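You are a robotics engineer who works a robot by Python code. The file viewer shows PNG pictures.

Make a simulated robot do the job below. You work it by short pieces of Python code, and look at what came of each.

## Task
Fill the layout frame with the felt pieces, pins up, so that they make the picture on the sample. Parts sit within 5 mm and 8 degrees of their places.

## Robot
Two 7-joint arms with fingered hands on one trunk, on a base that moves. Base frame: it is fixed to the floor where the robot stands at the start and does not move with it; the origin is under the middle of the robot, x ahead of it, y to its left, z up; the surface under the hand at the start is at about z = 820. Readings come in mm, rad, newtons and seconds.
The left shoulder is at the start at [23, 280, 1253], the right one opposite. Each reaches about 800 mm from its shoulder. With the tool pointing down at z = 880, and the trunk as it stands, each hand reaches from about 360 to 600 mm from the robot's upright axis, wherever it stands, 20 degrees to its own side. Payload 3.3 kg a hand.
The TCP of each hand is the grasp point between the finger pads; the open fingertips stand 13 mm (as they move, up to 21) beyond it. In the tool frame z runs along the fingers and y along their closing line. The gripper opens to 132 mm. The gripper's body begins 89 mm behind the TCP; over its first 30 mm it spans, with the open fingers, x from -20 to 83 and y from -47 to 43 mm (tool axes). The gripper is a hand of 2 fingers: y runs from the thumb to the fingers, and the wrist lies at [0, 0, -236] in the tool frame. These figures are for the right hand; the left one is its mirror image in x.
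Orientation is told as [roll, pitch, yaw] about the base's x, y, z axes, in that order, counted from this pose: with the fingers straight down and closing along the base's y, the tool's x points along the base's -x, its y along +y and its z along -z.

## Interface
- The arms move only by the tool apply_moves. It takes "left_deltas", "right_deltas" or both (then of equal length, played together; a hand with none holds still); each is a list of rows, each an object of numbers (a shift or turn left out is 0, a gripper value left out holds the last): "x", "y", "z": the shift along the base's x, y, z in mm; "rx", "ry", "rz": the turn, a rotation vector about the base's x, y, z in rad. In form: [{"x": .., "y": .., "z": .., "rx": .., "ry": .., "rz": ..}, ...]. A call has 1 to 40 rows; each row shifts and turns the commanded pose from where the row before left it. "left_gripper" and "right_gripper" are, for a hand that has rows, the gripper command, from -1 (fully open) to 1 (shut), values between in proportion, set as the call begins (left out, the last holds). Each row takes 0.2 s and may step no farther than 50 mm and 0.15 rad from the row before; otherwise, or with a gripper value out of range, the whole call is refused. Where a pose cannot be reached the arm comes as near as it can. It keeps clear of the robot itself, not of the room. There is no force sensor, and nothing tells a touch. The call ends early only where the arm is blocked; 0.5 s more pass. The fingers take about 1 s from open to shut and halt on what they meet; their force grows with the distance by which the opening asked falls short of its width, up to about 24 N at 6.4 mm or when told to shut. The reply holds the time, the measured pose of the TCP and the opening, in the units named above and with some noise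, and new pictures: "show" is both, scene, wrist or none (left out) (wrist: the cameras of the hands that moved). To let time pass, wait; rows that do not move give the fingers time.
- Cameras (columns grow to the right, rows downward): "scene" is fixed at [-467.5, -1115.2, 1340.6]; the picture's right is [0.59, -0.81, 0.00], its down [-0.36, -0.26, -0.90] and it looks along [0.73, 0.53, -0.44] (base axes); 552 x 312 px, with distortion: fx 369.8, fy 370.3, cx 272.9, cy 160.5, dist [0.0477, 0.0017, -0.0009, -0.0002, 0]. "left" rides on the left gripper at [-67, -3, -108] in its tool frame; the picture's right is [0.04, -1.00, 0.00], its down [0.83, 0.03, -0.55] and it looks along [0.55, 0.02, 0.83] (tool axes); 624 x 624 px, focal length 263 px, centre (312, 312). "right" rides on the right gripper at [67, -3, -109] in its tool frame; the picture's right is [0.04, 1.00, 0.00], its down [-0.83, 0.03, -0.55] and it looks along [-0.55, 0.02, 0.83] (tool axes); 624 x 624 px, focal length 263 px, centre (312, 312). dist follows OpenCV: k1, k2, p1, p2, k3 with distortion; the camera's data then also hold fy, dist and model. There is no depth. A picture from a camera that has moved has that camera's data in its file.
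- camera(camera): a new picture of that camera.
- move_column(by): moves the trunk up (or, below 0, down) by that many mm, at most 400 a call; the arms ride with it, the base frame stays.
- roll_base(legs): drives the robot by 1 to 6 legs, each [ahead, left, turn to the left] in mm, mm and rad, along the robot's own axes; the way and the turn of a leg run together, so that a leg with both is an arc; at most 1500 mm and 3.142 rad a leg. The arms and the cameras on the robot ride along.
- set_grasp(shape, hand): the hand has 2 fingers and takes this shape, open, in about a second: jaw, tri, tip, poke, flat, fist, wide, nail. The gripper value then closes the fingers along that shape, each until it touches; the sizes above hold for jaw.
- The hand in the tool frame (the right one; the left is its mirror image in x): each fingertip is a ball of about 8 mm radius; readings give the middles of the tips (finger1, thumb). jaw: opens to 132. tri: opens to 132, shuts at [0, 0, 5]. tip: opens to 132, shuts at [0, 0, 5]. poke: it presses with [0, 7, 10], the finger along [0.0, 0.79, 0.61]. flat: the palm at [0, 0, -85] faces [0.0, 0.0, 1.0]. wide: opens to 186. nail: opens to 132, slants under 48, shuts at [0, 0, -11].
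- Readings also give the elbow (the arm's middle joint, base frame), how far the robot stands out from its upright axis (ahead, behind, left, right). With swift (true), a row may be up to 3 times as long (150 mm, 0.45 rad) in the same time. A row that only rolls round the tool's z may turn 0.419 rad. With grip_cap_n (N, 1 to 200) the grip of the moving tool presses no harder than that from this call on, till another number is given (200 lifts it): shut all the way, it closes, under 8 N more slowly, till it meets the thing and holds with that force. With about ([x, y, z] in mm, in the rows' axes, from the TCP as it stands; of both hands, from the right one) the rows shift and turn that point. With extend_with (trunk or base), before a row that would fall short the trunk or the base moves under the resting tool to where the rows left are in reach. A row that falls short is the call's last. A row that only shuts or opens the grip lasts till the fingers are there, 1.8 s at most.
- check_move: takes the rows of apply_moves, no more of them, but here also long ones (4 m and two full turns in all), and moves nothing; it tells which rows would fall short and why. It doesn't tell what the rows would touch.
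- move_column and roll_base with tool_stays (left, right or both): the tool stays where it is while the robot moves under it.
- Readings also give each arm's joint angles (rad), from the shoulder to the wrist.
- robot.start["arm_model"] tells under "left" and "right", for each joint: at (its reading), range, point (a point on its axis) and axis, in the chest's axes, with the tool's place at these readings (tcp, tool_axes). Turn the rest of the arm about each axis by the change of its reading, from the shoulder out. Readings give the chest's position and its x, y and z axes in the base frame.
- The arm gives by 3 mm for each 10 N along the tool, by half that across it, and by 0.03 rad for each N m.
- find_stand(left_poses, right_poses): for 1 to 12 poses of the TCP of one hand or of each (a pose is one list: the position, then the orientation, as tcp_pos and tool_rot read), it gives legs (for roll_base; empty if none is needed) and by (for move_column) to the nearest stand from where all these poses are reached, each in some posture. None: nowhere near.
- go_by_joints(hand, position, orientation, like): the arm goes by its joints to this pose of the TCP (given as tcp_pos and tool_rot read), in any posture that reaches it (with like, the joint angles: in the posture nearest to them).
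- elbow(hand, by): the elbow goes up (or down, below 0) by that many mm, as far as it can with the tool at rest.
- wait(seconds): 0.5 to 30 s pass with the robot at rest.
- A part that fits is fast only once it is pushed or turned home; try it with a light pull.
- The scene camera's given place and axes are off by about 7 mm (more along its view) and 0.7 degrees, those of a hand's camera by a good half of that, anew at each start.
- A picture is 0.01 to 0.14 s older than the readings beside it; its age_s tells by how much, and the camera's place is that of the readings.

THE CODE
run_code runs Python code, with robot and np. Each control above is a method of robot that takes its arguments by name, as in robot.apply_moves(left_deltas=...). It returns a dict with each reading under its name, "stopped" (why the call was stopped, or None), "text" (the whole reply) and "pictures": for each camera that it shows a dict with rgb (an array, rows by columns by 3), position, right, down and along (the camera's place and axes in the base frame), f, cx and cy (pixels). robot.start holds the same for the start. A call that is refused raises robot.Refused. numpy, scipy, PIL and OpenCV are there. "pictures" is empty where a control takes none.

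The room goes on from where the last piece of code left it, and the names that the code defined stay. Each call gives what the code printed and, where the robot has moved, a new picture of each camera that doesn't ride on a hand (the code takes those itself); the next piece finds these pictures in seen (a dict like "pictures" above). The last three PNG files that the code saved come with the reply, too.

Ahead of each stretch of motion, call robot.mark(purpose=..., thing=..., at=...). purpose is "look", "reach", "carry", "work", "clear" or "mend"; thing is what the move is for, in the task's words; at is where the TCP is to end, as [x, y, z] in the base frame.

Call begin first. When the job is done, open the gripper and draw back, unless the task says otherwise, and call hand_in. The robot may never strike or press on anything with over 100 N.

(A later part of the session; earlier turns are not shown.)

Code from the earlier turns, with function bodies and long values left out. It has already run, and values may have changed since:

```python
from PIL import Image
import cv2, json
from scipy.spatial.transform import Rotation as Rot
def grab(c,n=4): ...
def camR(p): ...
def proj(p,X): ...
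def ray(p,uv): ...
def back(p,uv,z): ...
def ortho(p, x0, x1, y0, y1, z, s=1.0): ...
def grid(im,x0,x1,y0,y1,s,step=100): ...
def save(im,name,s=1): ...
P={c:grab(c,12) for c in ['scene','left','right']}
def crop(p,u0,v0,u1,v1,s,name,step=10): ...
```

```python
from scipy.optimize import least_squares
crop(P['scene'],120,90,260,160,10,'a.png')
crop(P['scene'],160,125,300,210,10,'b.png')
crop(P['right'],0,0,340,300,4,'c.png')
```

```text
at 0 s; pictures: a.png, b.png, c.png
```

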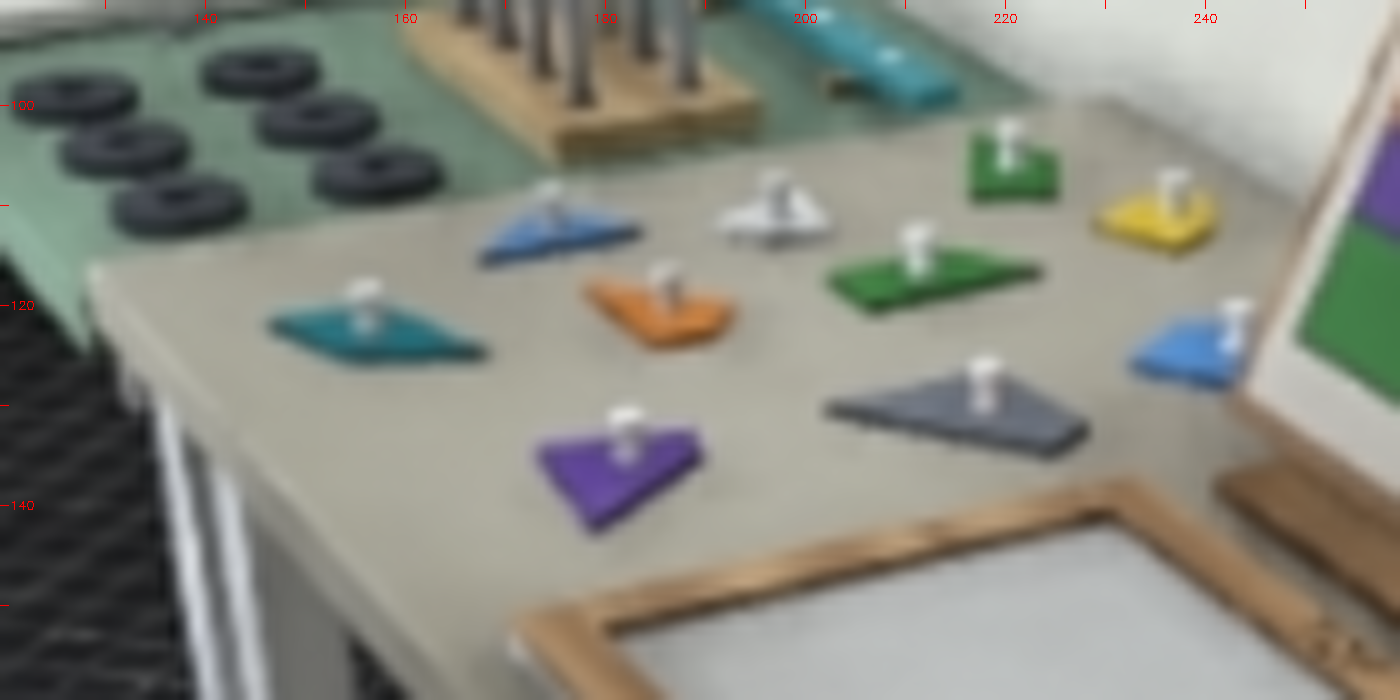

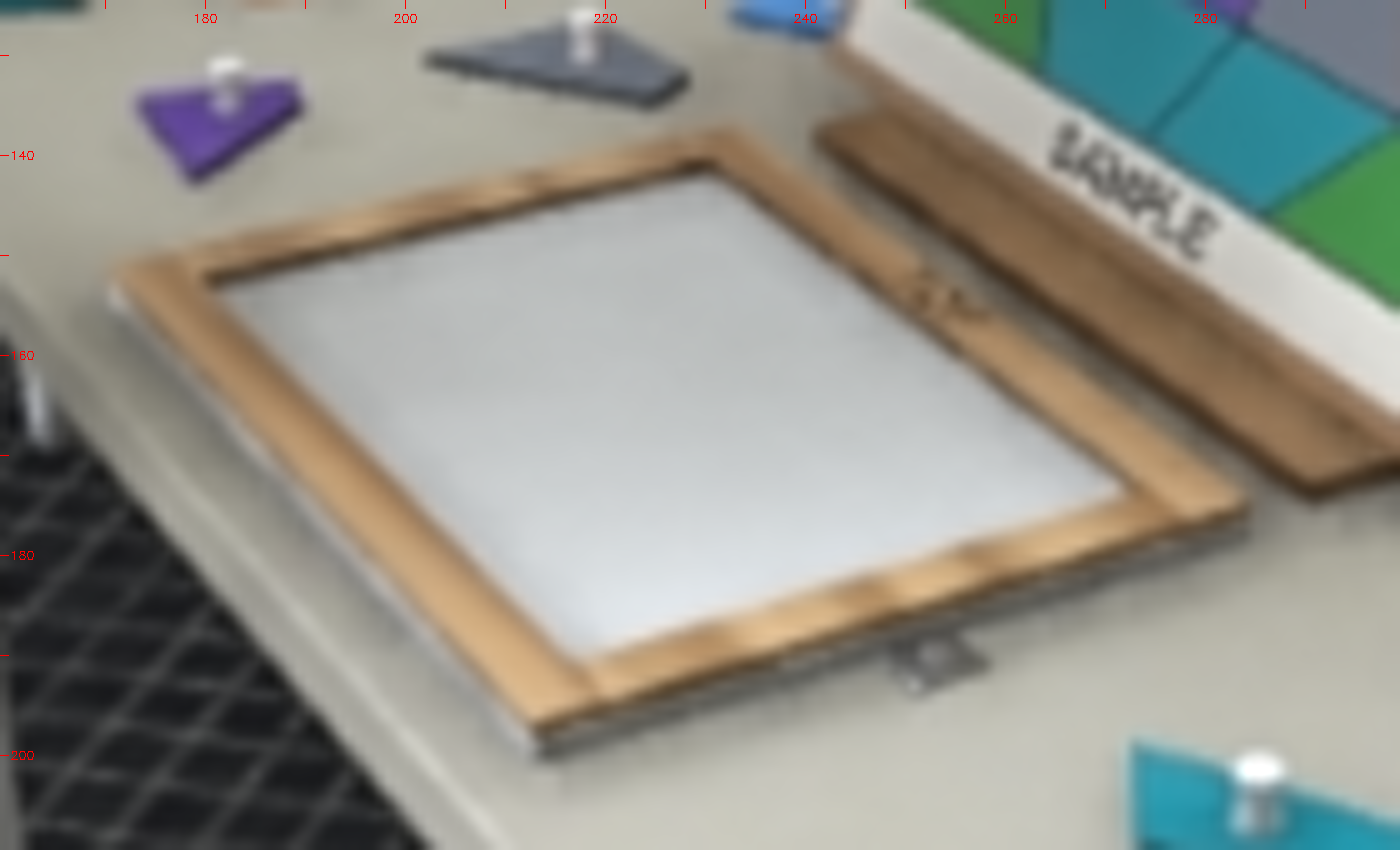

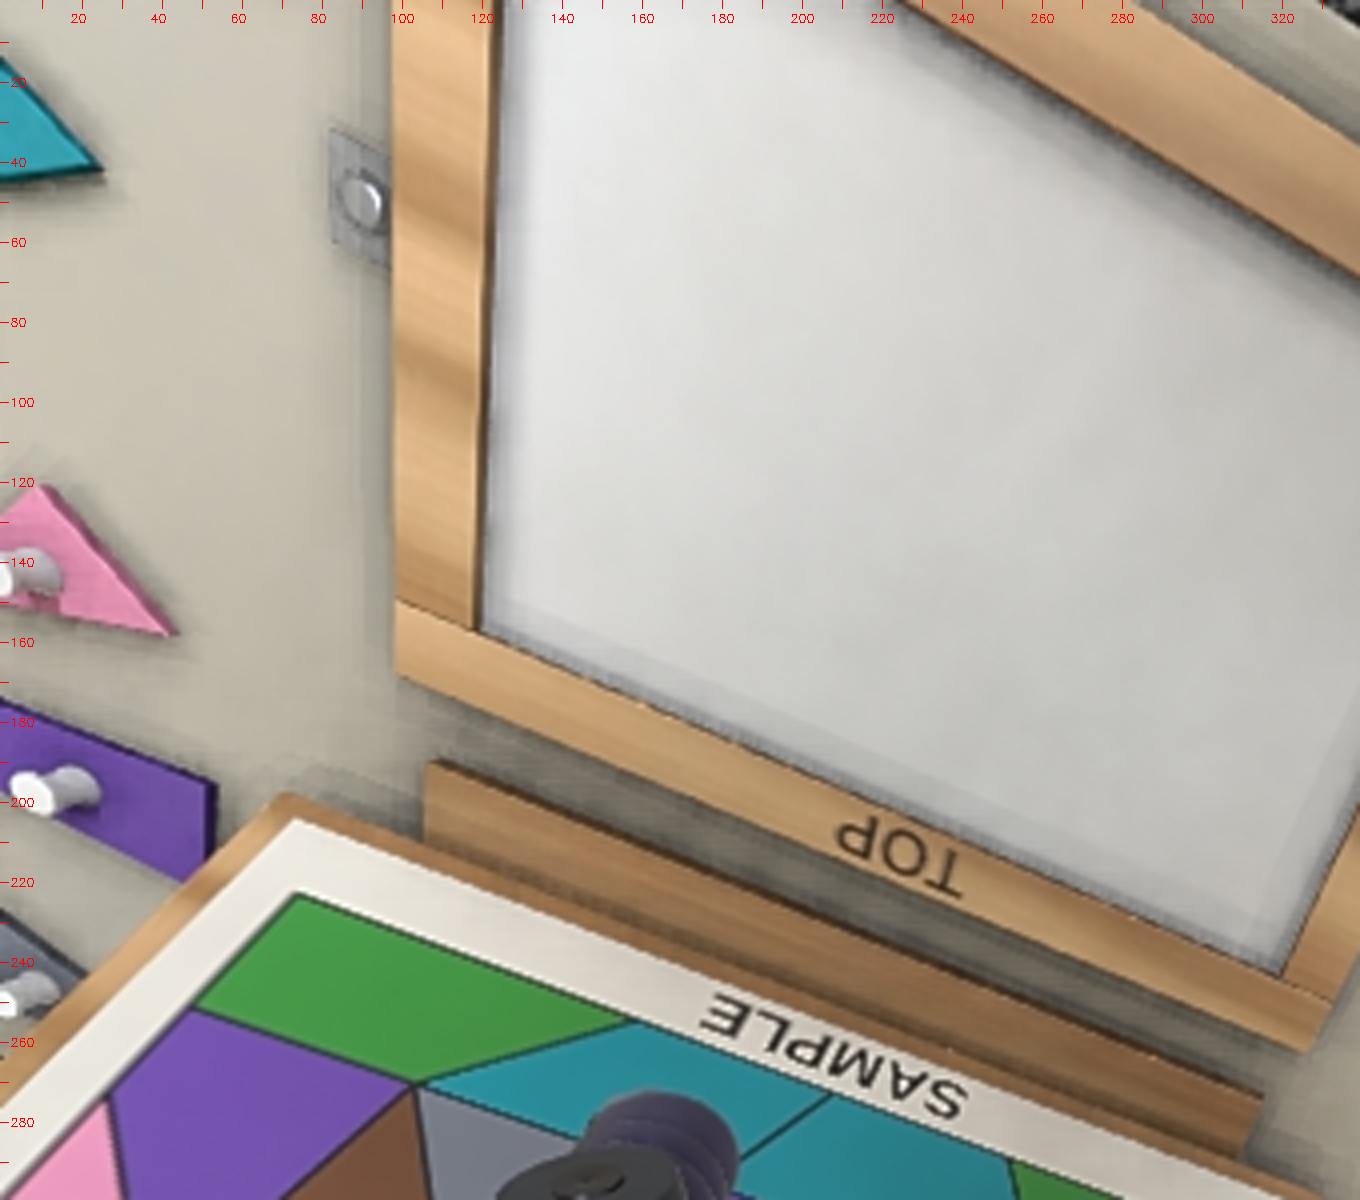

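```python
sc=dict(tealL=(156.1,118.7),blueT=(174.5,108.7),white=(197.2,107.7),greenF=(220.6,102.5),yellow=(236.8,107.4),greenN=(211.3,112.9),orangeL=(186.2,116.7),blueL=(243.1,120.5),grayL=(218,126.3),purpleL=(182.1,131.2),
 grayR=(358.6,175.1),purpleR1=(329.9,179.5),pinkS=(311.6,186),orangeR=(378.3,193.8),tealR=(285.4,201.3),blueR1=(347.1,203.8),blueR2=(406.6,215.6),brown1=(264.4,219.6),brown2=(314.9,225.3),purpleR2=(374.4,232.1),pinkB=(323.9,258.3))
rc=dict(purpleL=(452.1,207.7),tealL=(567.3,232.3),grayL=(385.3,282.3),orangeL=(490.3,283.9),blueT=(545.5,305.7),blueL=(355.5,334.9),yellow=(407.7,377.3),purpleR1=(7,197.75))
ZT=842
X=[back(P['right'],rc[k],ZT) for k in rc]; U=[sc[k] for k in rc]
for a,b in [((98.5,168),(284.7,174.5)),((326.5,262.5),(233,137)),((415.5,86.5),(170.3,151.7))]:
    X.append(back(P['right'],a,831)); U.append(b)
X=np.array(X);U=np.array(U)
def adj(p,d):
    q=dict(p); R=Rot.from_rotvec(d[3:6]).as_matrix()
    q['position']=p['position']+d[:3]
    for k in ['right','down','along']: q[k]=R@p[k]
    return q
s=least_squares(lambda d:np.r_[(proj(adj(P['scene'],d),X)-U).ravel()/0.5,d[:3]/10,d[3:]/0.02],np.zeros(6))
dS=s.x; print(dS,np.round(s.fun[:-6]*.5,1))
S=adj(P['scene'],dS)
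H=-0.368
def uv_(X): X=np.asarray(X); return np.stack([X[...,0]*np.cos(H)+X[...,1]*np.sin(H),-X[...,0]*np.sin(H)+X[...,1]*np.cos(H)],-1)
pins={k:back(S,sc[k],ZT) for k in sc}
for k in pins: print(k,np.round(pins[k],0),np.round(uv_(pins[k])))
for n,a in dict(fl=(233,137),fr=(284.7,174.5),nr=(213.5,196.7),nl=(170.3,151.7)).items(): print(n,np.round(uv_(back(S,a,831))))
for n,a in dict(tab_fr=(469,236),tab_fl=(230,99.5),tab_nl=(128.5,116.5),tab_n=(280,289),easel=(290.5,173.5),easelb=(336.5,159.5)).items(): print(n,np.round(uv_(back(S,a,820))))
# triangulate easel corners
def tri(obs):
    A=np.zeros((3,3));b=np.zeros(3)
    for p,uv in obs:
        d=ray(p,uv);d=d/np.linalg.norm(d);M=np.eye(3)-np.outer(d,d);A+=M;b+=M@p['position']
    return np.linalg.solve(A,b)
for n,a,b in [('pic BR',(305.3,158.8),(74,222.5)),('pic BL',(249,123.3),(312.5,312.5)),('pic TL',(274.3,64.5),(276,478))]:
    x=tri([(S,a),(P['right'],b)]); print(n,np.round(x),np.round(uv_(x)))
```

```text
[ 4.36320477e+00  2.01163051e+00  1.52052968e+00 -2.14423426e-02
 -2.12386613e-03 -1.03129777e-02] [ 0.   0.   0.  -0.1  0.   0.  -0.1  0.2 -0.1  0.2  0.1 -0.2  0.2 -0.1
 -0.1 -0.3  0.   0.3 -0.1  0.3  0.  -0.4]
tealL [366.   3. 842.] [340. 135.]
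blueT [486.  38. 842.] [440. 210.]
white [552. -23. 842.] [524. 177.]
greenF [663. -51. 842.] [637. 191.]
yellow [ 657. -147.  842.] [666.  99.]
greenN [ 542. -112.  842.] [546.  91.]
orangeL [451. -67. 842.] [445.  99.]
blueL [ 555. -264.  842.] [613. -47.]
grayL [ 453. -231.  842.] [505. -52.]
purpleL [ 341. -165.  842.] [378. -31.]
grayR [ 422. -791.  842.] [ 678. -587.]
purpleR1 [ 351. -739.  842.] [ 593. -563.]
pinkS [ 290. -716.  842.] [ 528. -564.]
orangeR [ 360. -872.  842.] [ 650. -684.]
tealR [ 187. -702.  842.] [ 427. -587.]
blueR1 [ 269. -828.  842.] [ 549. -676.]
blueR2 [ 307. -961.  842.] [ 632. -786.]
brown1 [  95. -705.  842.] [ 342. -624.]
brown2 [ 145. -808.  842.] [ 426. -702.]
purpleR2 [ 202. -924.  842.] [ 521. -789.]
pinkB [  62. -875.  842.] [ 373. -794.]
fl [ 517. -144.]
fr [ 516. -459.]
nr [ 293. -459.]
nl [ 293. -147.]
tab_fr [ 716. -892.]
tab_fl [723. 270.]
tab_nl [272. 271.]
tab_n [ 268. -796.]
easel [ 545. -447.]
easelb [ 724. -449.]
pic BR [ 373. -645.  867.] [ 580. -467.]
pic BL [ 496. -341.  867.] [ 585. -139.]
pic TL [ 591. -378. 1061.] [ 687. -140.]
at 0 s; pictures: none, as the robot has not moved
```

```python
AM=robot.start['arm_model']
def FK(hand,q,full=False):
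    m=AM[hand]; R=np.eye(3); t=np.zeros(3); pts=[];axs=[]
    for i in range(7):
        a=np.array(m['axis'][i]);a=a/np.linalg.norm(a);p=np.array(m['point'][i])
        pts.append(R@p+t);axs.append(R@a)
        d=q[i]-m['at'][i]; K=np.array([[0,-a[2],a[1]],[a[2],0,-a[0]],[-a[1],a[0],0]])
        Ri=np.eye(3)+np.sin(d)*K+(1-np.cos(d))*K@K
        t=R@(p-Ri@p)+t; R=R@Ri
    tcp=R@np.array(m['tcp'])+t; Rt=R@np.array(m['tool_axes']).T
    return (tcp,Rt,np.array(pts),np.array(axs)) if full else (tcp,Rt)
for q4 in [0.035,0.3,0.6,1.0,1.5,2.0,2.5]:
    q=np.array(AM['right']['at']);q[3]=q4
    _,_,pts,_=FK('right',q,True); print(q4,np.linalg.norm(pts[5]-pts[1]))
for h in ['left','right']:
    t,R,pts,ax=FK(h,np.zeros(7),True); print(h,np.round(t),np.round(R,2),np.round(pts),np.round(ax,2),sep='\n')
def xy_(u,v): return np.array([u*np.cos(H)-v*np.sin(H),u*np.sin(H)+v*np.cos(H)])
r=robot.check_move(right_deltas=[{'x':-100,'y':250,'z':-258}]); print(r['text'])
r=robot.check_move(right_deltas=[{'x':260,'y':50,'z':-258}]); print(r)
RP=[list(map(float,[*pins[k][:2],835,0,0,H])) for k in ['grayR','orangeR','blueR2','purpleR2','pinkB','brown1']]+[list(map(float,[*xy_(u,v),840,0,0,H])) for u,v in [(340,-340),(470,-230),(380,-230),(380,-420)]]
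print(robot.find_stand(right_poses=RP))
```

```text
0.035 536.1221080901183
0.3 537.7416359743152
0.6 528.4271728336024
1.0 498.0158061841666
1.5 433.07223479357566
2.0 342.51737594697966
2.5 233.48470554880544
left
[  19.  281. -796.]
[[-0.  1.  0.]
 [ 1.  0. -0.]
 [-0.  0. -1.]]
[[  16.  216.    0.]
 [  16.  282.    0.]
 [  16.  282.  -87.]
 [  45.  282. -291.]
 [  18.  282. -489.]
 [  18.  282. -560.]
 [  18.  281. -615.]]
[[ 0. -1.  0.]
 [ 1.  0.  0.]
 [-0.  0.  1.]
 [ 0. -1.  0.]
 [ 1.  0.  0.]
 [ 0. -1.  0.]
 [-0.  0.  1.]]
right
[  18. -279. -795.]
[[ 0.  1.  0.]
 [ 1.  0. -0.]
 [-0.  0. -1.]]
[[  16. -212.    1.]
 [  16. -278.    1.]
 [  16. -278.  -86.]
 [  45. -278. -290.]
 [  17. -279. -488.]
 [  18. -279. -559.]
 [  18. -279. -614.]]
[[ 0. -1.  0.]
 [-1. -0. -0.]
 [ 0. -0. -1.]
 [-0. -1.  0.]
 [-1.  0. -0.]
 [-0. -1.  0.]
 [ 0. -0. -1.]]
right hand would fall short: row 1 (row 1: joint 1, 2 at its end (1 is at the shoulder); short by 197.0 mm and 0.0 rad; the last pose is in reach with the trunk moved by 50.0 mm; with extend_with the robot looks for a place from which the rows are in reach)
right fingertips at the last pose, as now bent (base frame): [[236.0, -21.0, 831.0], [236.0, -169.0, 831.0]]
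{'stopped': None, 'text': 'right hand would fall short: row 1 (row 1: joint 1, 2 at its end (1 is at the shoulder); short by 216.0 mm and 0.0 rad; the last pose is in reach with the trunk moved by -150.0 mm; with extend_with the robot looks for a place from which the rows are in reach)\nright fingertips at the last pose, as now bent (base frame): [[596.0, -221.0, 831.0], [596.0, -369.0, 831.0]]', 'right hand would fall short': 'row 1 (row 1: joint 1, 2 at its end (1 is at the shoulder); short by 216.0 mm and 0.0 rad; the last pose is in reach with the trunk moved by -150.0 mm; with extend_with the robot looks for a place from which the rows are in reach)', 'right fingertips at the last pose, as now bent (base frame)': [[596.0, -221.0, 831.0], [596.0, -369.0, 831.0]], 'pictures': {}}
{'stopped': None, 'text': 'legs: [[-75.0, -450.0, 0.0], [0.0, 0.0, 0.524]]\nby: 100.0', 'legs': [[-75.0, -450.0, 0.0], [0.0, 0.0, 0.524]], 'by': 100.0, 'pictures': {}}
at 0 s; pictures: scene
```

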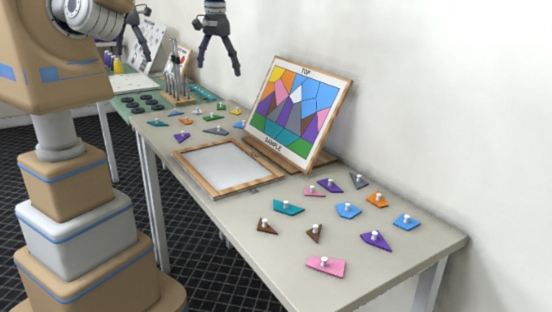

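```python
LO=np.array(AM['right']['range'])[:,0];HI=np.array(AM['right']['range'])[:,1]
R0=np.diag([-1.,1,-1])
def Rtool(rpy): return Rot.from_euler('xyz',rpy).as_matrix()@R0
def IK(hand,pos,zdir,q0,iters=60,margin=0.05,center=0.0):
    # position + tool z direction only (joint 7 is free), chest frame
    q=np.array(q0,float).copy(); lo=LO+margin;hi=HI-margin; q=np.clip(q,lo,hi)
    for it in range(iters):
        t,R,pts,ax=FK(hand,q,True); z=R[:,2]
        e=np.r_[pos-t,(zdir-z)*250]
        J=np.r_[np.cross(ax,t-pts).T,np.cross(ax,z).T*250][:,:6]
        if np.linalg.norm(e)<0.3 and (center==0 or it>15): return q,True
        act=np.ones(6,bool)
        for _ in range(3):
            Ja=J*act; Ji=np.linalg.solve(Ja.T@Ja+100*np.eye(6),Ja.T); dq=Ji@e
            if center and it<15:
                g=-center*((q[:6]-(lo+hi)[:6]/2)/((hi-lo)[:6]/2))**5*act
                dq=dq+(np.eye(6)-Ji@Ja)@g
            bad=((q[:6]<=lo[:6]+1e-9)&(dq<0))|((q[:6]>=hi[:6]-1e-9)&(dq>0))
            if not (bad&act).any(): break
            act&=~bad
        m=np.abs(dq).max()
        if m>0.4: dq*=0.4/m
        q[:6]=np.clip(q[:6]+dq*act,lo[:6],hi[:6])
    return q,False
rng=np.random.default_rng(0)
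def sols(hand,pos,zdir=np.array([0,0,-1.]),n=30):
    out=[]
    for i in range(n):
        q,ok=IK(hand,np.array(pos,float),zdir,rng.uniform(LO,HI),40)
        if ok: out.append(q)
    return np.array(out)
np.set_printoptions(precision=2,suppress=True,linewidth=200)
for pos in [(400,-200,-418),(300,0,-418),(500,-400,-418),(300,-500,-418),(400,-200,-520),(300,0,-520)]:
    s=sols('right',pos,n=40); print(pos,len(s))
    for q in s[np.argsort(s[:,0])][::max(1,len(s)//7)] if len(s) else []: print('   ',q[:6],np.round(FK('right',q,True)[2][3]))
```

```text
(400, -200, -418) 6
    [ 1.37  0.37 -1.72  1.4  -1.32 -0.15] [ 291. -358.  -59.]
    [ 1.4   0.37 -1.77  1.41 -1.28 -0.12] [ 293. -357.  -52.]
    [ 1.43  0.36 -1.83  1.42 -1.24 -0.09] [ 294. -356.  -46.]
    [ 1.62  0.28 -2.21  1.5  -0.95  0.1 ] [ 303. -337.    1.]
    [ 1.71  0.21 -2.39  1.53 -0.78  0.17] [ 305. -320.   22.]
    [ 1.74  0.18 -2.47  1.54 -0.71  0.19] [ 305. -312.   30.]
(300, 0, -418) 19
    [ 0.27 -0.29 -0.69  1.56 -0.1  -1.96] [ 111. -178. -257.]
    [ 0.29 -0.27 -0.76  1.56  0.05 -1.96] [ 116. -183. -257.]
    [ 0.3  -0.26 -0.78  1.56  0.11 -1.96] [ 118. -185. -257.]
    [ 0.3  -0.26 -0.78  1.56  0.11 -1.96] [ 118. -185. -257.]
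    [ 0.3  -0.26 -0.78  1.56  0.11 -1.96] [ 118. -185. -257.]
    [ 1.35 -0.2  -1.79  1.35 -1.35 -0.17] [ 288. -193.  -65.]
    [ 1.42 -0.22 -1.88  1.38 -1.27 -0.09] [ 290. -189.  -49.]
    [ 1.53 -0.26 -2.04  1.43 -1.11  0.02] [ 291. -180.  -23.]
    [ 1.66 -0.33 -2.23  1.48 -0.88  0.14] [ 285. -163.    9.]
    [ 1.69 -0.35 -2.28  1.49 -0.83  0.17] [ 282. -157.   16.]
(500, -400, -418) 30
    [ 0.78  0.17  0.17  0.87  0.01 -1.67] [ 238. -334. -181.]
    [ 0.79  0.16  0.13  0.86  0.21 -1.67] [ 240. -329. -180.]
    [ 0.88  0.13  0.08  0.7   0.7  -1.6 ] [ 257. -317. -160.]
    [ 0.96  0.1   0.13  0.57  0.89 -1.51] [ 270. -311. -141.]
    [1.36 0.27 2.51 0.22 1.04 0.77] [ 282. -372.  -79.]
    [1.41 0.22 2.45 0.37 1.02 0.68] [ 290. -358.  -64.]
    [1.48 0.17 2.49 0.55 0.9  0.67] [ 297. -344.  -47.]
    [ 1.51  0.33 -2.52  0.63 -0.81  0.68] [ 295. -358.  -39.]
(300, -500, -418) 20
    [-1.1   2.41 -0.13  1.74 -0.18  0.18] [ 220. -475.   74.]
    [-1.1   2.23  0.1   1.73 -0.47  0.15] [ 190. -506.   59.]
    [-1.1   2.23  0.1   1.73 -0.47  0.15] [ 190. -506.   59.]
    [-1.1   2.23  0.1   1.73 -0.47  0.15] [ 190. -506.   59.]
    [-1.1   2.41 -0.13  1.74 -0.18  0.18] [ 220. -475.   74.]
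    [ 0.73  1.22 -0.92  1.57 -1.42 -0.26] [ 109. -544.  -77.]
    [ 1.06  1.27 -1.39  1.61 -1.27 -0.15] [ 117. -548.  -49.]
    [ 1.34 -0.    1.76  1.58  1.38 -0.23] [ 299. -305.  -70.]
    [ 1.57  1.25 -2.09  1.65 -1.05 -0.04] [ 133. -546.  -12.]
    [ 1.79  1.18 -2.43  1.67 -0.92  0.02] [ 145. -541.    9.]
(400, -200, -520) 22
    [ 0.33 -0.08 -0.25  1.26  0.3  -1.6 ] [ 137. -248. -263.]
    [ 0.44 -0.01 -0.07  1.11 -0.95 -1.54] [ 166. -273. -250.]
    [ 0.44 -0.01 -0.08  1.11 -0.97 -1.54] [ 167. -274. -249.]
    [ 0.51  0.04 -0.15  1.02 -1.17 -1.45] [ 184. -285. -238.]
    [ 0.68  0.16 -0.53  0.91 -1.35 -1.12] [ 217. -310. -209.]
    [ 0.95  0.27 -1.29  0.96 -1.27 -0.52] [ 256. -329. -158.]
    [ 1.29  0.21 -2.12  1.13 -0.91 -0.  ] [ 291. -316.  -91.]
    [ 1.35  0.18 -2.27  1.16 -0.81  0.07] [ 296. -308.  -79.]
(300, 0, -520) 17
    [ 0.26 -0.28 -0.82  1.2   0.46 -1.58] [ 105. -178. -259.]
    [ 0.27 -0.35 -0.84  1.11  0.84 -1.54] [ 106. -158. -250.]
    [ 0.27 -0.35 -0.84  1.11  0.84 -1.54] [ 106. -158. -250.]
    [ 0.27 -0.35 -0.84  1.11  0.84 -1.54] [ 106. -158. -250.]
    [ 0.3  -0.25 -0.65  1.19 -0.51 -1.58] [ 120. -191. -258.]
    [ 0.89 -0.22 -1.43  0.88 -1.31 -0.68] [ 235. -188. -170.]
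    [ 0.97 -0.23 -1.62  0.92 -1.26 -0.51] [ 245. -185. -155.]
    [ 1.03 -0.24 -1.75  0.94 -1.22 -0.39] [ 251. -181. -144.]
    [ 1.09 -0.26 -1.88  0.98 -1.16 -0.28] [ 256. -177. -133.]
at 0 s; pictures: none, as the robot has not moved
```

```python
for n,a,b in [('box1',(106,159),(354,309)),('box2',(131.5,201),(361,252)),('chest',(114,97),(425,409))]:
    print(n,np.round(tri([(S,a),(P['left'],b)])))
qA=np.array([0.4,0.05,0,1.2,0,-1.6,0]);qB=np.array([1.4,0.3,-1.9,1.3,-1.1,0,0])
DOWN=np.array([0,0,-1.])
for dz in [-100,0,100,200]:
    print('trunk',dz)
    for x in range(650,100,-50):
        s=''
        for y in range(200,-801,-50):
            pos=np.array([x,y,838-1252-dz],float)
            a=IK('right',pos,DOWN,qA,25,0.08); b=IK('right',pos,DOWN,qB,25,0.08)
            ka=a[1] and a[0][5]<-1.0
            s+=(' #' if ka and b[1] else ' A' if ka else ' b' if (b[1] or a[1]) else ' .')
        print(f'{x:4d}',s)
print('      y=200 .. -800')
```

```text
box1 [ 93. -91. 810.]
box2 [ 133. -125.  646.]
chest [ 113. -144. 1021.]
trunk -100
 650  . . . . . . . . . . . . . . . . . . . . .
 600  . . . . . . . . . . . . . . . . . . . . .
 550  . . . . . . . A A A A A A . . . . . . . .
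 500  . . . . . . # b b b b b b b A A . . . . .
 450  . . . . . b b b b b b b b b b b A . . . .
 400  . . . . b b b b b b b b b b b b b A . . .
 350  . . . . b b b b b b b b b b b b b b A . .
 300  . . . . b b b b b b b b b b b b b b b A .
 250  . . . . b b b b b . . b b b . b b b b A .
 200  . . . . b b b . . . . . . b b b b b b b A
 150  . . . . . b . . . . . . . . b b b b b b A
trunk 0
 650  . . . . . . . . . . . . . . . . . . . . .
 600  . . . . . . . . . . . . . . . . . . . . .
 550  . . . . . . . . . . . . . . . . . . . . .
 500  . . . . . . A # # # # # # A A . . . . . .
 450  . . . . . A # # # # # # # # # A . . . . .
 400  . . . . . # # b b b b b b # # # # . . . .
 350  . . . . # b b b b b b b b b b # # # . . .
 300  . . . . b b b b b b b b b b b b # # # . .
 250  . . . . b b b b b b b b b b b b b # # A .
 200  . . . . b b b b b b b b b b b b b b # # .
 150  . . . . . b b b . . . . b b b b b b # # .
trunk 100
 650  . . . . . . . . . . . . . . . . . . . . .
 600  . . . . . . . . . . . . . . . . . . . . .
 550  . . . . . . . . . . . . . . . . . . . . .
 500  . . . . . . . . . A A . . . . . . . . . .
 450  . . . . . . A # # # # # # # A . . . . . .
 400  . . . . . A # # # # # # # # # # . . . . .
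 350  . . . . # # # # # # # # # # # # # . . . .
 300  . . . . # # # # # # # # # # # # # # . . .
 250  . . . A # # # # # # # # # # # # # # # . .
 200  . . . A # # # # # # # # # # # # # # # . .
 150  . . . A # # # # # # # # # # # # # # # . .
trunk 200
 650  . . . . . . . . . . . . . . . . . . . . .
 600  . . . . . . . . . . . . . . . . . . . . .
 550  . . . . . . . . . . . . . . . . . . . . .
 500  . . . . . . . . . . . . . . . . . . . . .
 450  . . . . . . . . . . . . . . . . . . . . .
 400  . . . . . . . A # # # # # . . . . . . . .
 350  . . . . . A # # # # # # # # # . . . . . .
 300  . . . . # # # # # # # # # # # # . . . . .
 250  . . . . # # # # # # # # # # # # # . . . .
 200  . . . # # # # # # # # # # # # # # b . . .
 150  . . . # # # # # # # # # # # # # # # . . .
      y=200 .. -800
at 0 s; pictures: none, as the robot has not moved
```

```python
def und(p,uv):
    K=np.array([[p['f'],0,p['cx']],[0,p.get('fy',p['f']),p['cy']],[0,0,1]])
    return cv2.undistortPoints(np.array(uv,float).reshape(-1,1,2),K,np.array(p.get('dist',np.zeros(5)),float)).reshape(-1,2)
def plane_view(p,O,ex,ey,a0,a1,b0,b1,s):
    A,B=np.meshgrid(a0+np.arange(int((a1-a0)*s))/s,b1-np.arange(int((b1-b0)*s))/s)
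    X=O+A[...,None]*ex+B[...,None]*ey
    uv=proj(p,X).astype(np.float32)
    return cv2.remap(p['rgb'].astype(np.float32),uv[...,0],uv[...,1],cv2.INTER_CUBIC).clip(0,255).astype(np.uint8)
def pnp(p,ab,uv):
    n=und(p,uv); ok,rv,tv=cv2.solvePnP(np.c_[np.array(ab,float),np.zeros(len(ab))],n,np.eye(3),None,flags=cv2.SOLVEPNP_IPPE)
    rv,tv=cv2.solvePnPRefineLM(np.c_[np.array(ab,float),np.zeros(len(ab))],n,np.eye(3),None,rv,tv)
    R=camR(p).T@cv2.Rodrigues(rv)[0]; O=p['position']+camR(p).T@tv.ravel()
    return O,R[:,0],R[:,1]
O,ex,ey=pnp(S,[(0,0),(270,0),(270,180),(0,180)],[(248.8,123.3),(305.4,158.9),(339.2,88),(274.3,64.3)])
v1=plane_view(S,O,ex,ey,-10,280,-10,190,5)
save(v1,'a.png')
crop(P['right'],0,200,340,500,4,'c.png')
```

```text
at 0 s; pictures: a.png, c.png
```

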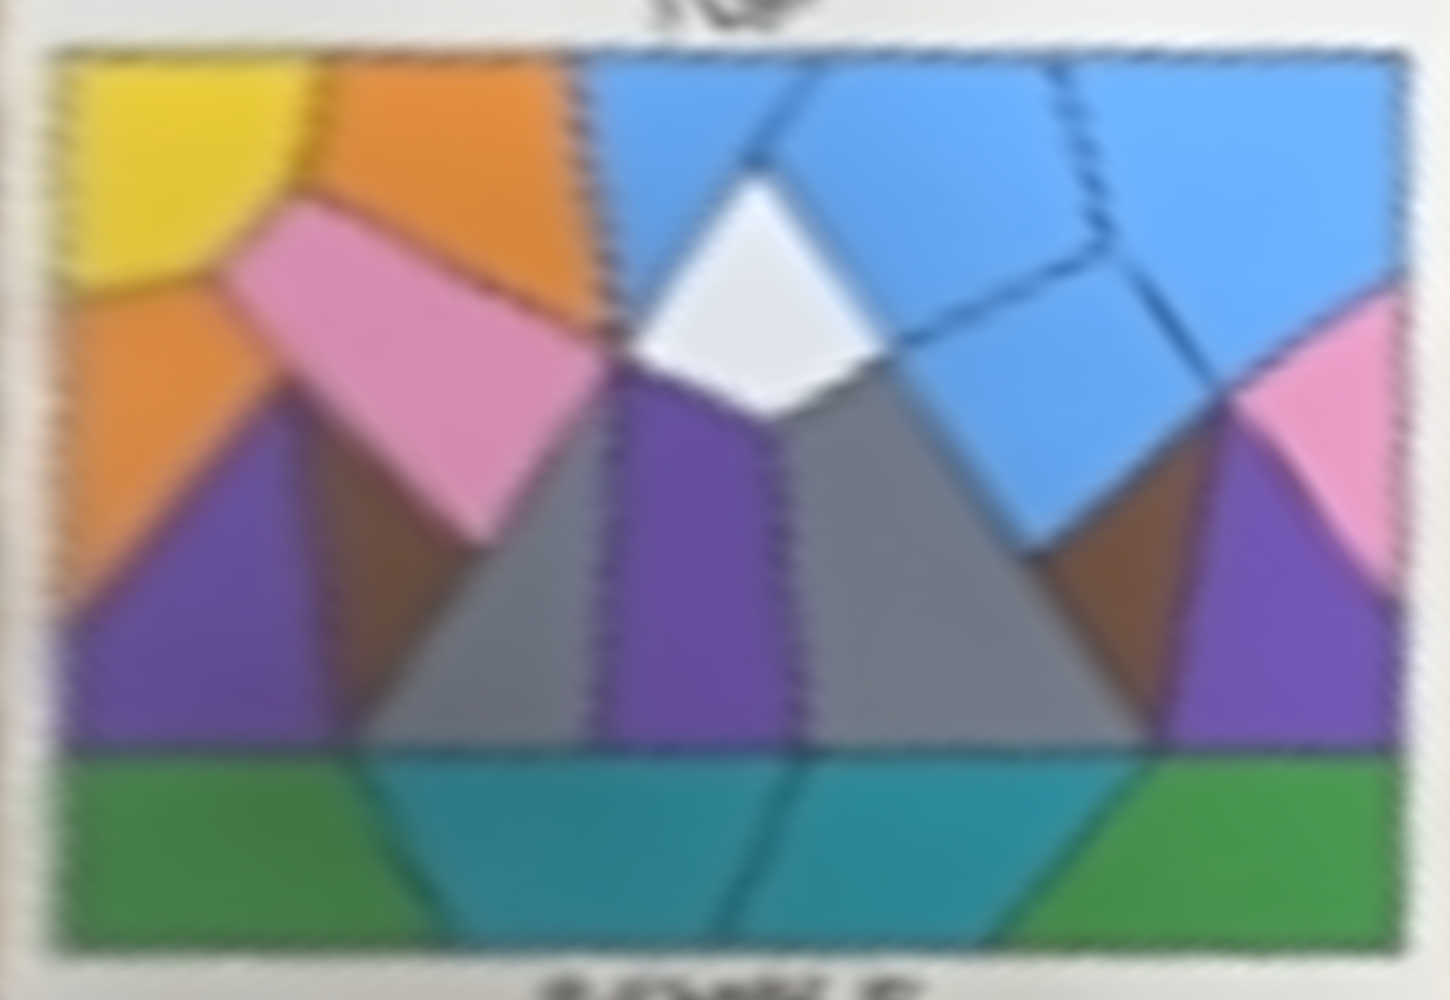

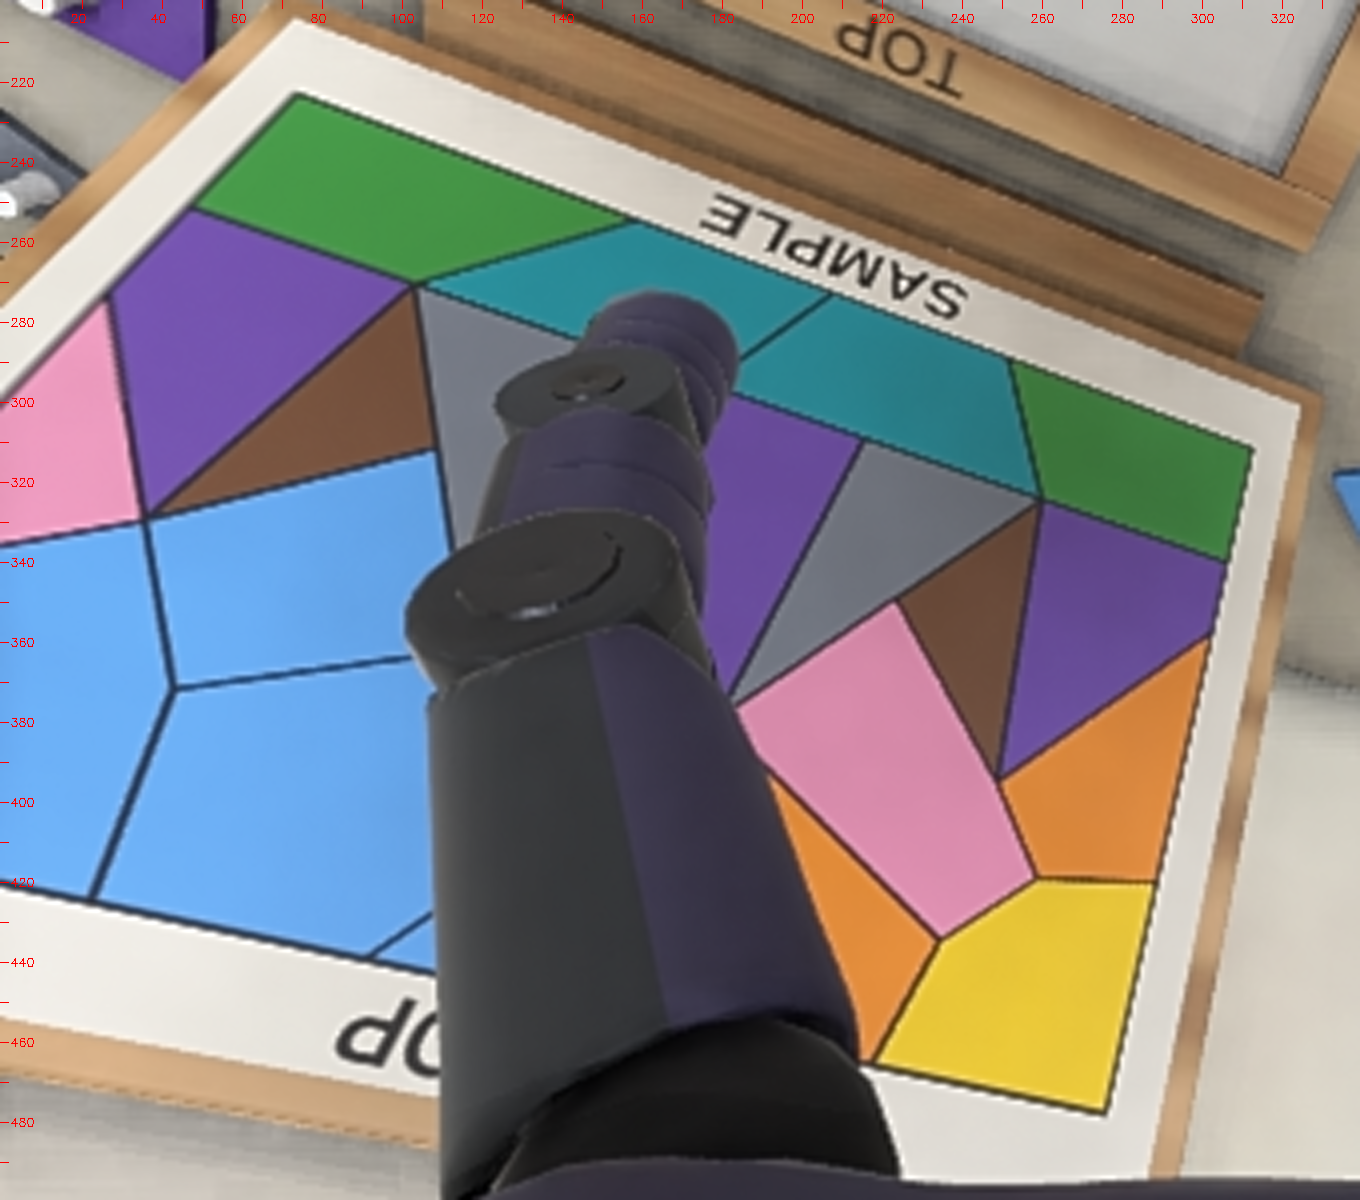

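```python
rs=[robot.camera(camera='right') for _ in range(8)]
print(rs[0].keys()); print(rs[0]['text'])
print(np.array([r['pictures']['right']['position'] for r in rs]).std(0), np.array([r['pictures']['right']['along'] for r in rs]).std(0)*1000)
V=dict(BL=(0,0),BR=(270,0),TR=(270,180),TL=(0,180),b1=(81,0),b2=(133.6,0),b3=(187.6,0),h0=(0,39.4),h1=(59,39.4),h2=(109,39.4),h3=(150.4,39.4),h4=(222,39.4),h5=(270,39.4),
 l1=(0,62),l2=(0,130),r1=(270,67),r2=(270,135),t1=(55.6,180),t2=(104,180),t3=(155,180),t4=(200,180),s1=(32.4,135.6),s2=(50.6,153),pL=(48,115),vL=(87,79),wL=(113.6,119),wT=(141.6,159),wR=(169,120),wB=(144,104),vR=(197,78),pR=(235,111),k=(211.6,140))
V={k:np.array(v,float) for k,v in V.items()}
CELL=dict(greenBL='BL b1 h1 h0',tealBL='b1 b2 h3 h1',tealBR='b2 b3 h4 h3',greenBR='b3 BR h5 h4',purpleLf='h0 h1 pL l1',brownLf='h1 vL pL',grayLf='h1 h2 wL',purpleC='h2 h3 wB wL',grayC='h3 h4 wR wB',
 brownRt='h4 pR vR',purpleRt='h4 h5 r1 pR',pinkRt='r1 r2 pR',orangeLf='l1 pL s1 l2',pinkLf='vL wL s2 s1 pL',white='wL wB wR wT',blueMid='vR pR k wR',blueTR='pR r2 TR t4 k',blueTop='wR k t4 t3 wT',blueTri='wL t3 t2',orangeTop='wL t2 t1 s2',yellow='l2 s1 s2 t1 TL')
CELL={k:v.split() for k,v in CELL.items()}
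EDG=[e.split('-') for e in 'BL-BR BR-TR TR-TL TL-BL h0-h5 b1-h1 b2-h3 b3-h4 h1-pL l1-pL pL-vL s1-pL h1-vL vL-wL wL-wT wT-t3 h2-wL h3-wB wL-wB wB-wR wT-wR wR-vR vR-h4 vR-pR h4-pR pR-r1 pR-r2 pR-k k-wR k-t4 wL-t2 wL-s2 s2-t1 s1-s2 l2-s1'.split()]
from scipy.ndimage import map_coordinates, gaussian_filter1d, gaussian_filter
def samp(img,uv):
    uv=np.asarray(uv)
    return np.stack([map_coordinates(img[...,c],[uv[...,1],uv[...,0]],order=1,mode='nearest') for c in range(img.shape[2])],-1)
def hp(Hm,ab):
    ab=np.asarray(ab,float); w=np.concatenate([ab,np.ones(ab.shape[:-1]+(1,))],-1)@Hm.T; return w[...,:2]/w[...,2:]
Hr,_=cv2.findHomography(np.array([V[k] for k in ['BR','BL','TL','t4','pR','h4']]),np.array([(73.8,222.6),(312.8,311.6),(276.2,477.8),(22.3,424.3),(36,329),(103,270.8)]))
def hview(p,Hm,s=5):
    A,B=np.meshgrid(-10+np.arange(290*s)/s,190-np.arange(200*s)/s); uv=hp(Hm,np.stack([A,B],-1)).astype(np.float32)
    return cv2.remap(p['rgb'].astype(np.float32),uv[...,0],uv[...,1],cv2.INTER_CUBIC).clip(0,255).astype(np.uint8).copy()
im=hview(P['right'],Hr)
for a,b in EDG: cv2.line(im,tuple(np.round([(V[a][0]+10)*5,(190-V[a][1])*5]).astype(int)),tuple(np.round([(V[b][0]+10)*5,(190-V[b][1])*5]).astype(int)),(255,0,0),1)
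save(im,'a.png')
```

```text
dict_keys(['stopped', 'text', 'taken', 'pictures'])
taken
[0. 0. 0.] [0. 0. 0.]
at 0 s; pictures: a.png
```

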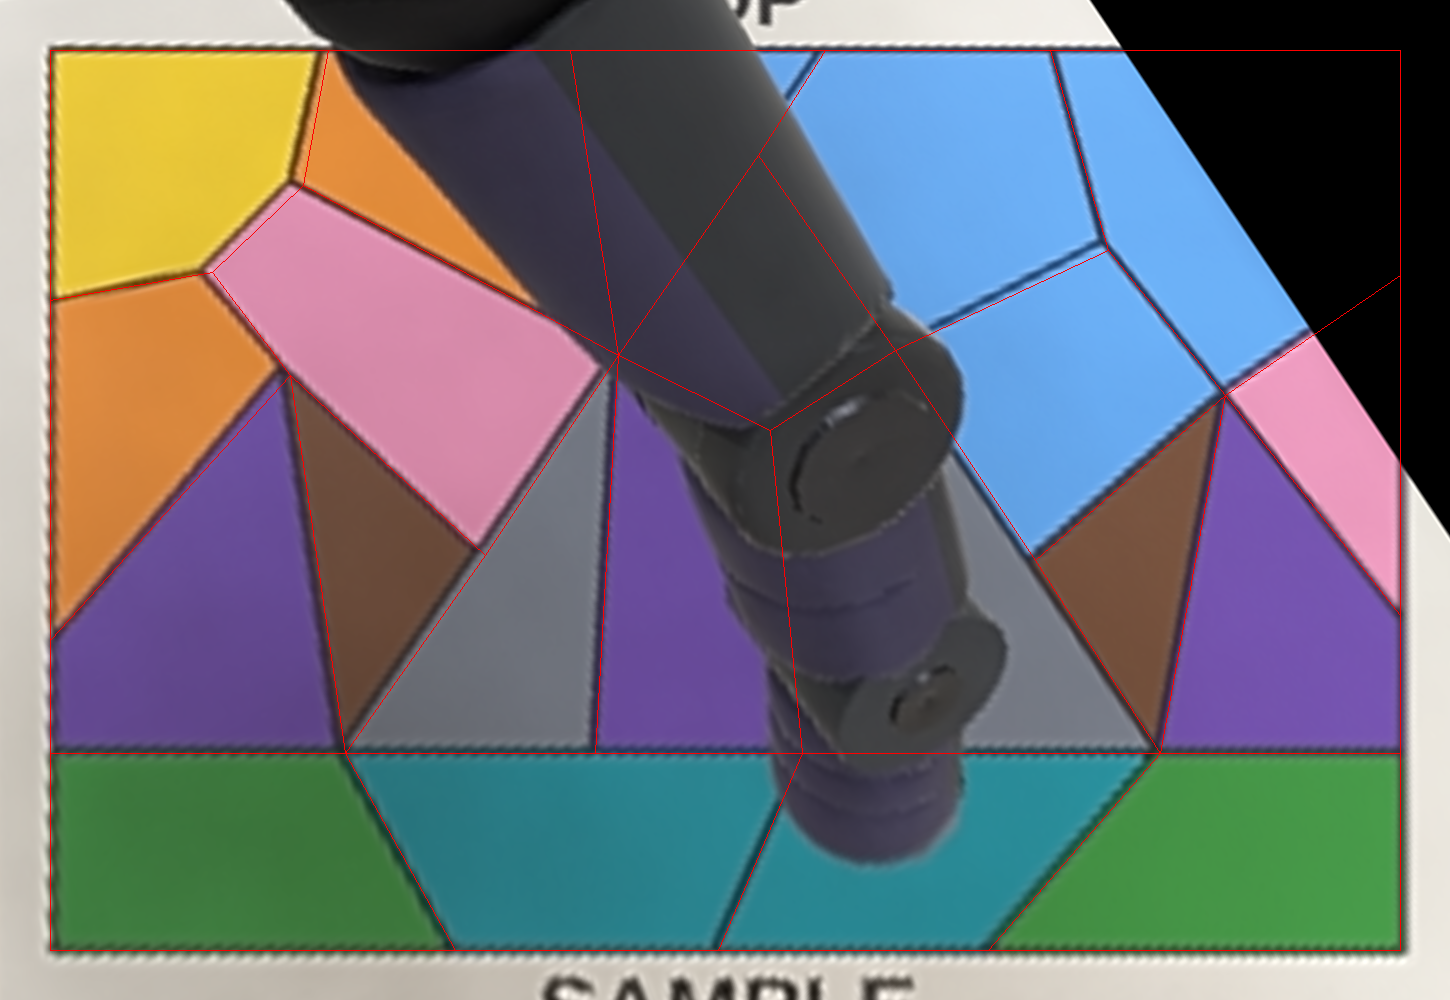

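```python
V.update({k:np.array(v,float) for k,v in dict(s1=(30.8,135.6),s2=(48.2,153.6),t1=(54.4,180),pL=(47,115.8),vL=(86,80),h1=(58.2,40),k=(210.6,141.8),t3=(153.5,180),wL=(112.8,119.5),wT=(140.6,159.5),wR=(168.3,121),l1=(0,63)).items()})
for k in ['h0','h2','h3','h4','h5']: V[k][1]=40
def poly(c): return np.array([V[k] for k in CELL[c]])
def centroid(Pg):
    x,y=Pg.T; x2,y2=np.roll(x,-1),np.roll(y,-1); cr=x*y2-x2*y
    return np.array([((x+x2)*cr).sum(),((y+y2)*cr).sum()])/(3*cr.sum())
def inset(Pg,d):
    e=np.roll(Pg,-1,0)-Pg; e/=np.linalg.norm(e,axis=1)[:,None]; n=np.c_[-e[:,1],e[:,0]]
    c=(n*Pg).sum(1)+d; out=[]
    for i in range(len(Pg)): out.append(np.linalg.solve(np.array([n[i-1],n[i]]),[c[i-1],c[i]]))
    return np.array(out)
def R2(t): return np.array([[np.cos(t),-np.sin(t)],[np.sin(t),np.cos(t)]])
def edgepts(Pg,step=2.0,trim=2.0):
    pts=[];ns=[];ids=[]
    for i in range(len(Pg)):
        a,b=Pg[i],Pg[(i+1)%len(Pg)]; L=np.linalg.norm(b-a); e=(b-a)/L
        for t in np.linspace(trim,L-trim,max(2,int((L-2*trim)/step))): pts.append(a+e*t); ns.append([e[1],-e[0]]); ids.append(i)
    return np.array(pts),np.array(ns),np.array(ids)
cand=dict(tealL=['tealBL','tealBR'],tealR=['tealBL','tealBR'],blueT=['blueTri'],white=['white'],greenF=['greenBL','greenBR'],greenN=['greenBL','greenBR'],yellow=['yellow'],orangeL=['orangeLf','orangeTop'],orangeR=['orangeLf','orangeTop'],
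 blueL=['blueTR','blueTop','blueMid'],blueR1=['blueTR','blueTop','blueMid'],blueR2=['blueTR','blueTop','blueMid'],grayL=['grayC'],grayR=['grayLf'],purpleL=['purpleLf','purpleRt','purpleC'],purpleR1=['purpleLf','purpleRt','purpleC'],purpleR2=['purpleLf','purpleRt','purpleC'],
 pinkS=['pinkRt'],pinkB=['pinkLf'],brown1=['brownLf','brownRt'],brown2=['brownLf','brownRt'])
def to3(xy,z): xy=np.asarray(xy,float); return np.concatenate([xy,np.full(xy.shape[:-1]+(1,),z)],-1)
from scipy.optimize import minimize
def coarse(p,c,xy0,z=823):
    Pg=inset(poly(c),1.0); Pg=Pg-centroid(poly(c)); pts,ns,_=edgepts(Pg,3,1)
    bg=np.median(samp(p['rgb'],proj(p,to3(xy0+58*np.array([[np.cos(t),np.sin(t)] for t in np.arange(0,6.28,.2)]),820))),0)
    def score(x):
        R=R2(x[2]); a=samp(p['rgb'],proj(p,to3((pts-2.5*ns)@R.T+x[:2],z))); b=samp(p['rgb'],proj(p,to3((pts+2.5*ns)@R.T+x[:2],z)))
        return -(np.linalg.norm(a-bg,axis=1)-np.linalg.norm(b-bg,axis=1)).mean()
    ts=np.arange(-np.pi,np.pi,0.1); sv=[score(np.r_[xy0,t]) for t in ts]; res=[]
    for i in [i for i in range(len(ts)) if sv[i]<=sv[i-1] and sv[i]<=sv[(i+1)%len(ts)]]:
        x0=np.r_[xy0,ts[i]]
        r=minimize(score,x0,method='Nelder-Mead',options=dict(initial_simplex=x0+np.r_[np.zeros((1,3)),np.diag([3,3,.1])],xatol=.01,fatol=.01))
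        res.append((r.fun,r.x))
    res.sort(key=lambda r:r[0]); return res
PC={}
for k in sc:
    allr=[]
    for c in cand[k]:
        for f,x in coarse(S,c,pins[k][:2])[:2]: allr.append((f,c,x))
    allr.sort(key=lambda r:r[0]); PC[allr[0][1]]=dict(name=k,pose=allr[0][2])
    print(k,[(round(-f),c,round(np.degrees(x[2])),np.round(x[:2]-pins[k][:2],0).tolist()) for f,c,x in allr[:3]])
print(len(PC))
x0,x1,y0,y1,s_=0,750,-1050,100,1.4
im=ortho(S,x0,x1,y0,y1,824,s_).copy()
for c,d in PC.items():
    Pg=(inset(poly(c),1)-centroid(poly(c)))@R2(d['pose'][2]).T+d['pose'][:2]
    px=np.c_[(y1-Pg[:,1])*s_,(x1-Pg[:,0])*s_]
    cv2.polylines(im,[np.round(px).astype(np.int32)],True,(255,0,0),1); cv2.putText(im,c,tuple(px.max(0).astype(int)-[60,-10]),0,0.5,(0,0,0),1)
save(im,'a.png')
```

```text
tealL [(35, 'tealBR', 85, [-2.0, -4.0]), (34, 'tealBR', -91, [0.0, -4.0]), (31, 'tealBL', -87, [-0.0, -4.0])]
blueT [(23, 'blueTri', -79, [0.0, -8.0]), (20, 'blueTri', 68, [-2.0, -7.0])]
white [(23, 'white', -180, [11.0, 15.0]), (16, 'white', 36, [6.0, 10.0])]
greenF [(58, 'greenBR', -138, [-1.0, 0.0]), (57, 'greenBL', -138, [-5.0, -4.0]), (55, 'greenBL', 42, [-3.0, -5.0])]
yellow [(23, 'yellow', 202, [-11.0, -5.0]), (23, 'yellow', -158, [-11.0, -5.0])]
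greenN [(39, 'greenBL', -18, [-3.0, -6.0]), (33, 'greenBR', 130, [-8.0, -7.0]), (32, 'greenBL', 188, [3.0, -16.0])]
orangeL [(35, 'orangeLf', -158, [-6.0, -3.0]), (31, 'orangeTop', -80, [-3.0, -1.0]), (30, 'orangeTop', 66, [1.0, -6.0])]
blueL [(23, 'blueTop', 175, [-6.0, 7.0]), (22, 'blueTR', 102, [-6.0, 0.0]), (22, 'blueTR', 102, [-6.0, 0.0])]
grayL [(35, 'grayC', 158, [-4.0, -1.0]), (22, 'grayC', 7, [-5.0, 15.0])]
purpleL [(59, 'purpleLf', 146, [-9.0, -4.0]), (47, 'purpleLf', 14, [-8.0, 1.0]), (40, 'purpleC', -85, [-10.0, -8.0])]
grayR [(50, 'grayLf', -18, [-7.0, -3.0]), (50, 'grayLf', -18, [-7.0, -3.0])]
purpleR1 [(52, 'purpleC', 153, [-2.0, -3.0]), (45, 'purpleC', -21, [-3.0, 1.0]), (41, 'purpleLf', 18, [-1.0, -2.0])]
pinkS [(35, 'pinkRt', -2, [-7.0, -5.0]), (26, 'pinkRt', 89, [-1.0, -4.0])]
orangeR [(52, 'orangeTop', 74, [-2.0, 1.0]), (46, 'orangeLf', -158, [-11.0, -1.0]), (40, 'orangeTop', -85, [-10.0, -6.0])]
tealR [(77, 'tealBL', -83, [-2.0, -3.0]), (52, 'tealBR', -135, [-1.0, 9.0]), (44, 'tealBL', -145, [6.0, 16.0])]
blueR1 [(48, 'blueTop', 43, [-2.0, -4.0]), (47, 'blueTR', 48, [-0.0, -4.0]), (47, 'blueTR', 46, [-0.0, -3.0])]
blueR2 [(55, 'blueTop', 157, [-1.0, -2.0]), (55, 'blueMid', 132, [-5.0, -1.0]), (50, 'blueTop', 34, [2.0, -1.0])]
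brown1 [(97, 'brownRt', -153, [-7.0, -12.0]), (93, 'brownLf', 154, [-3.0, -2.0]), (85, 'brownLf', 9, [-7.0, -10.0])]
brown2 [(84, 'brownLf', 104, [-3.0, -3.0]), (79, 'brownRt', -59, [-5.0, -5.0]), (73, 'brownRt', 162, [-11.0, -3.0])]
purpleR2 [(65, 'purpleLf', 176, [0.0, -5.0]), (60, 'purpleRt', 144, [-2.0, 1.0]), (52, 'purpleLf', 43, [-1.0, 2.0])]
pinkB [(41, 'pinkLf', 128, [1.0, -6.0]), (41, 'pinkLf', 128, [1.0, -7.0])]
18
at 0 s; pictures: a.png
```

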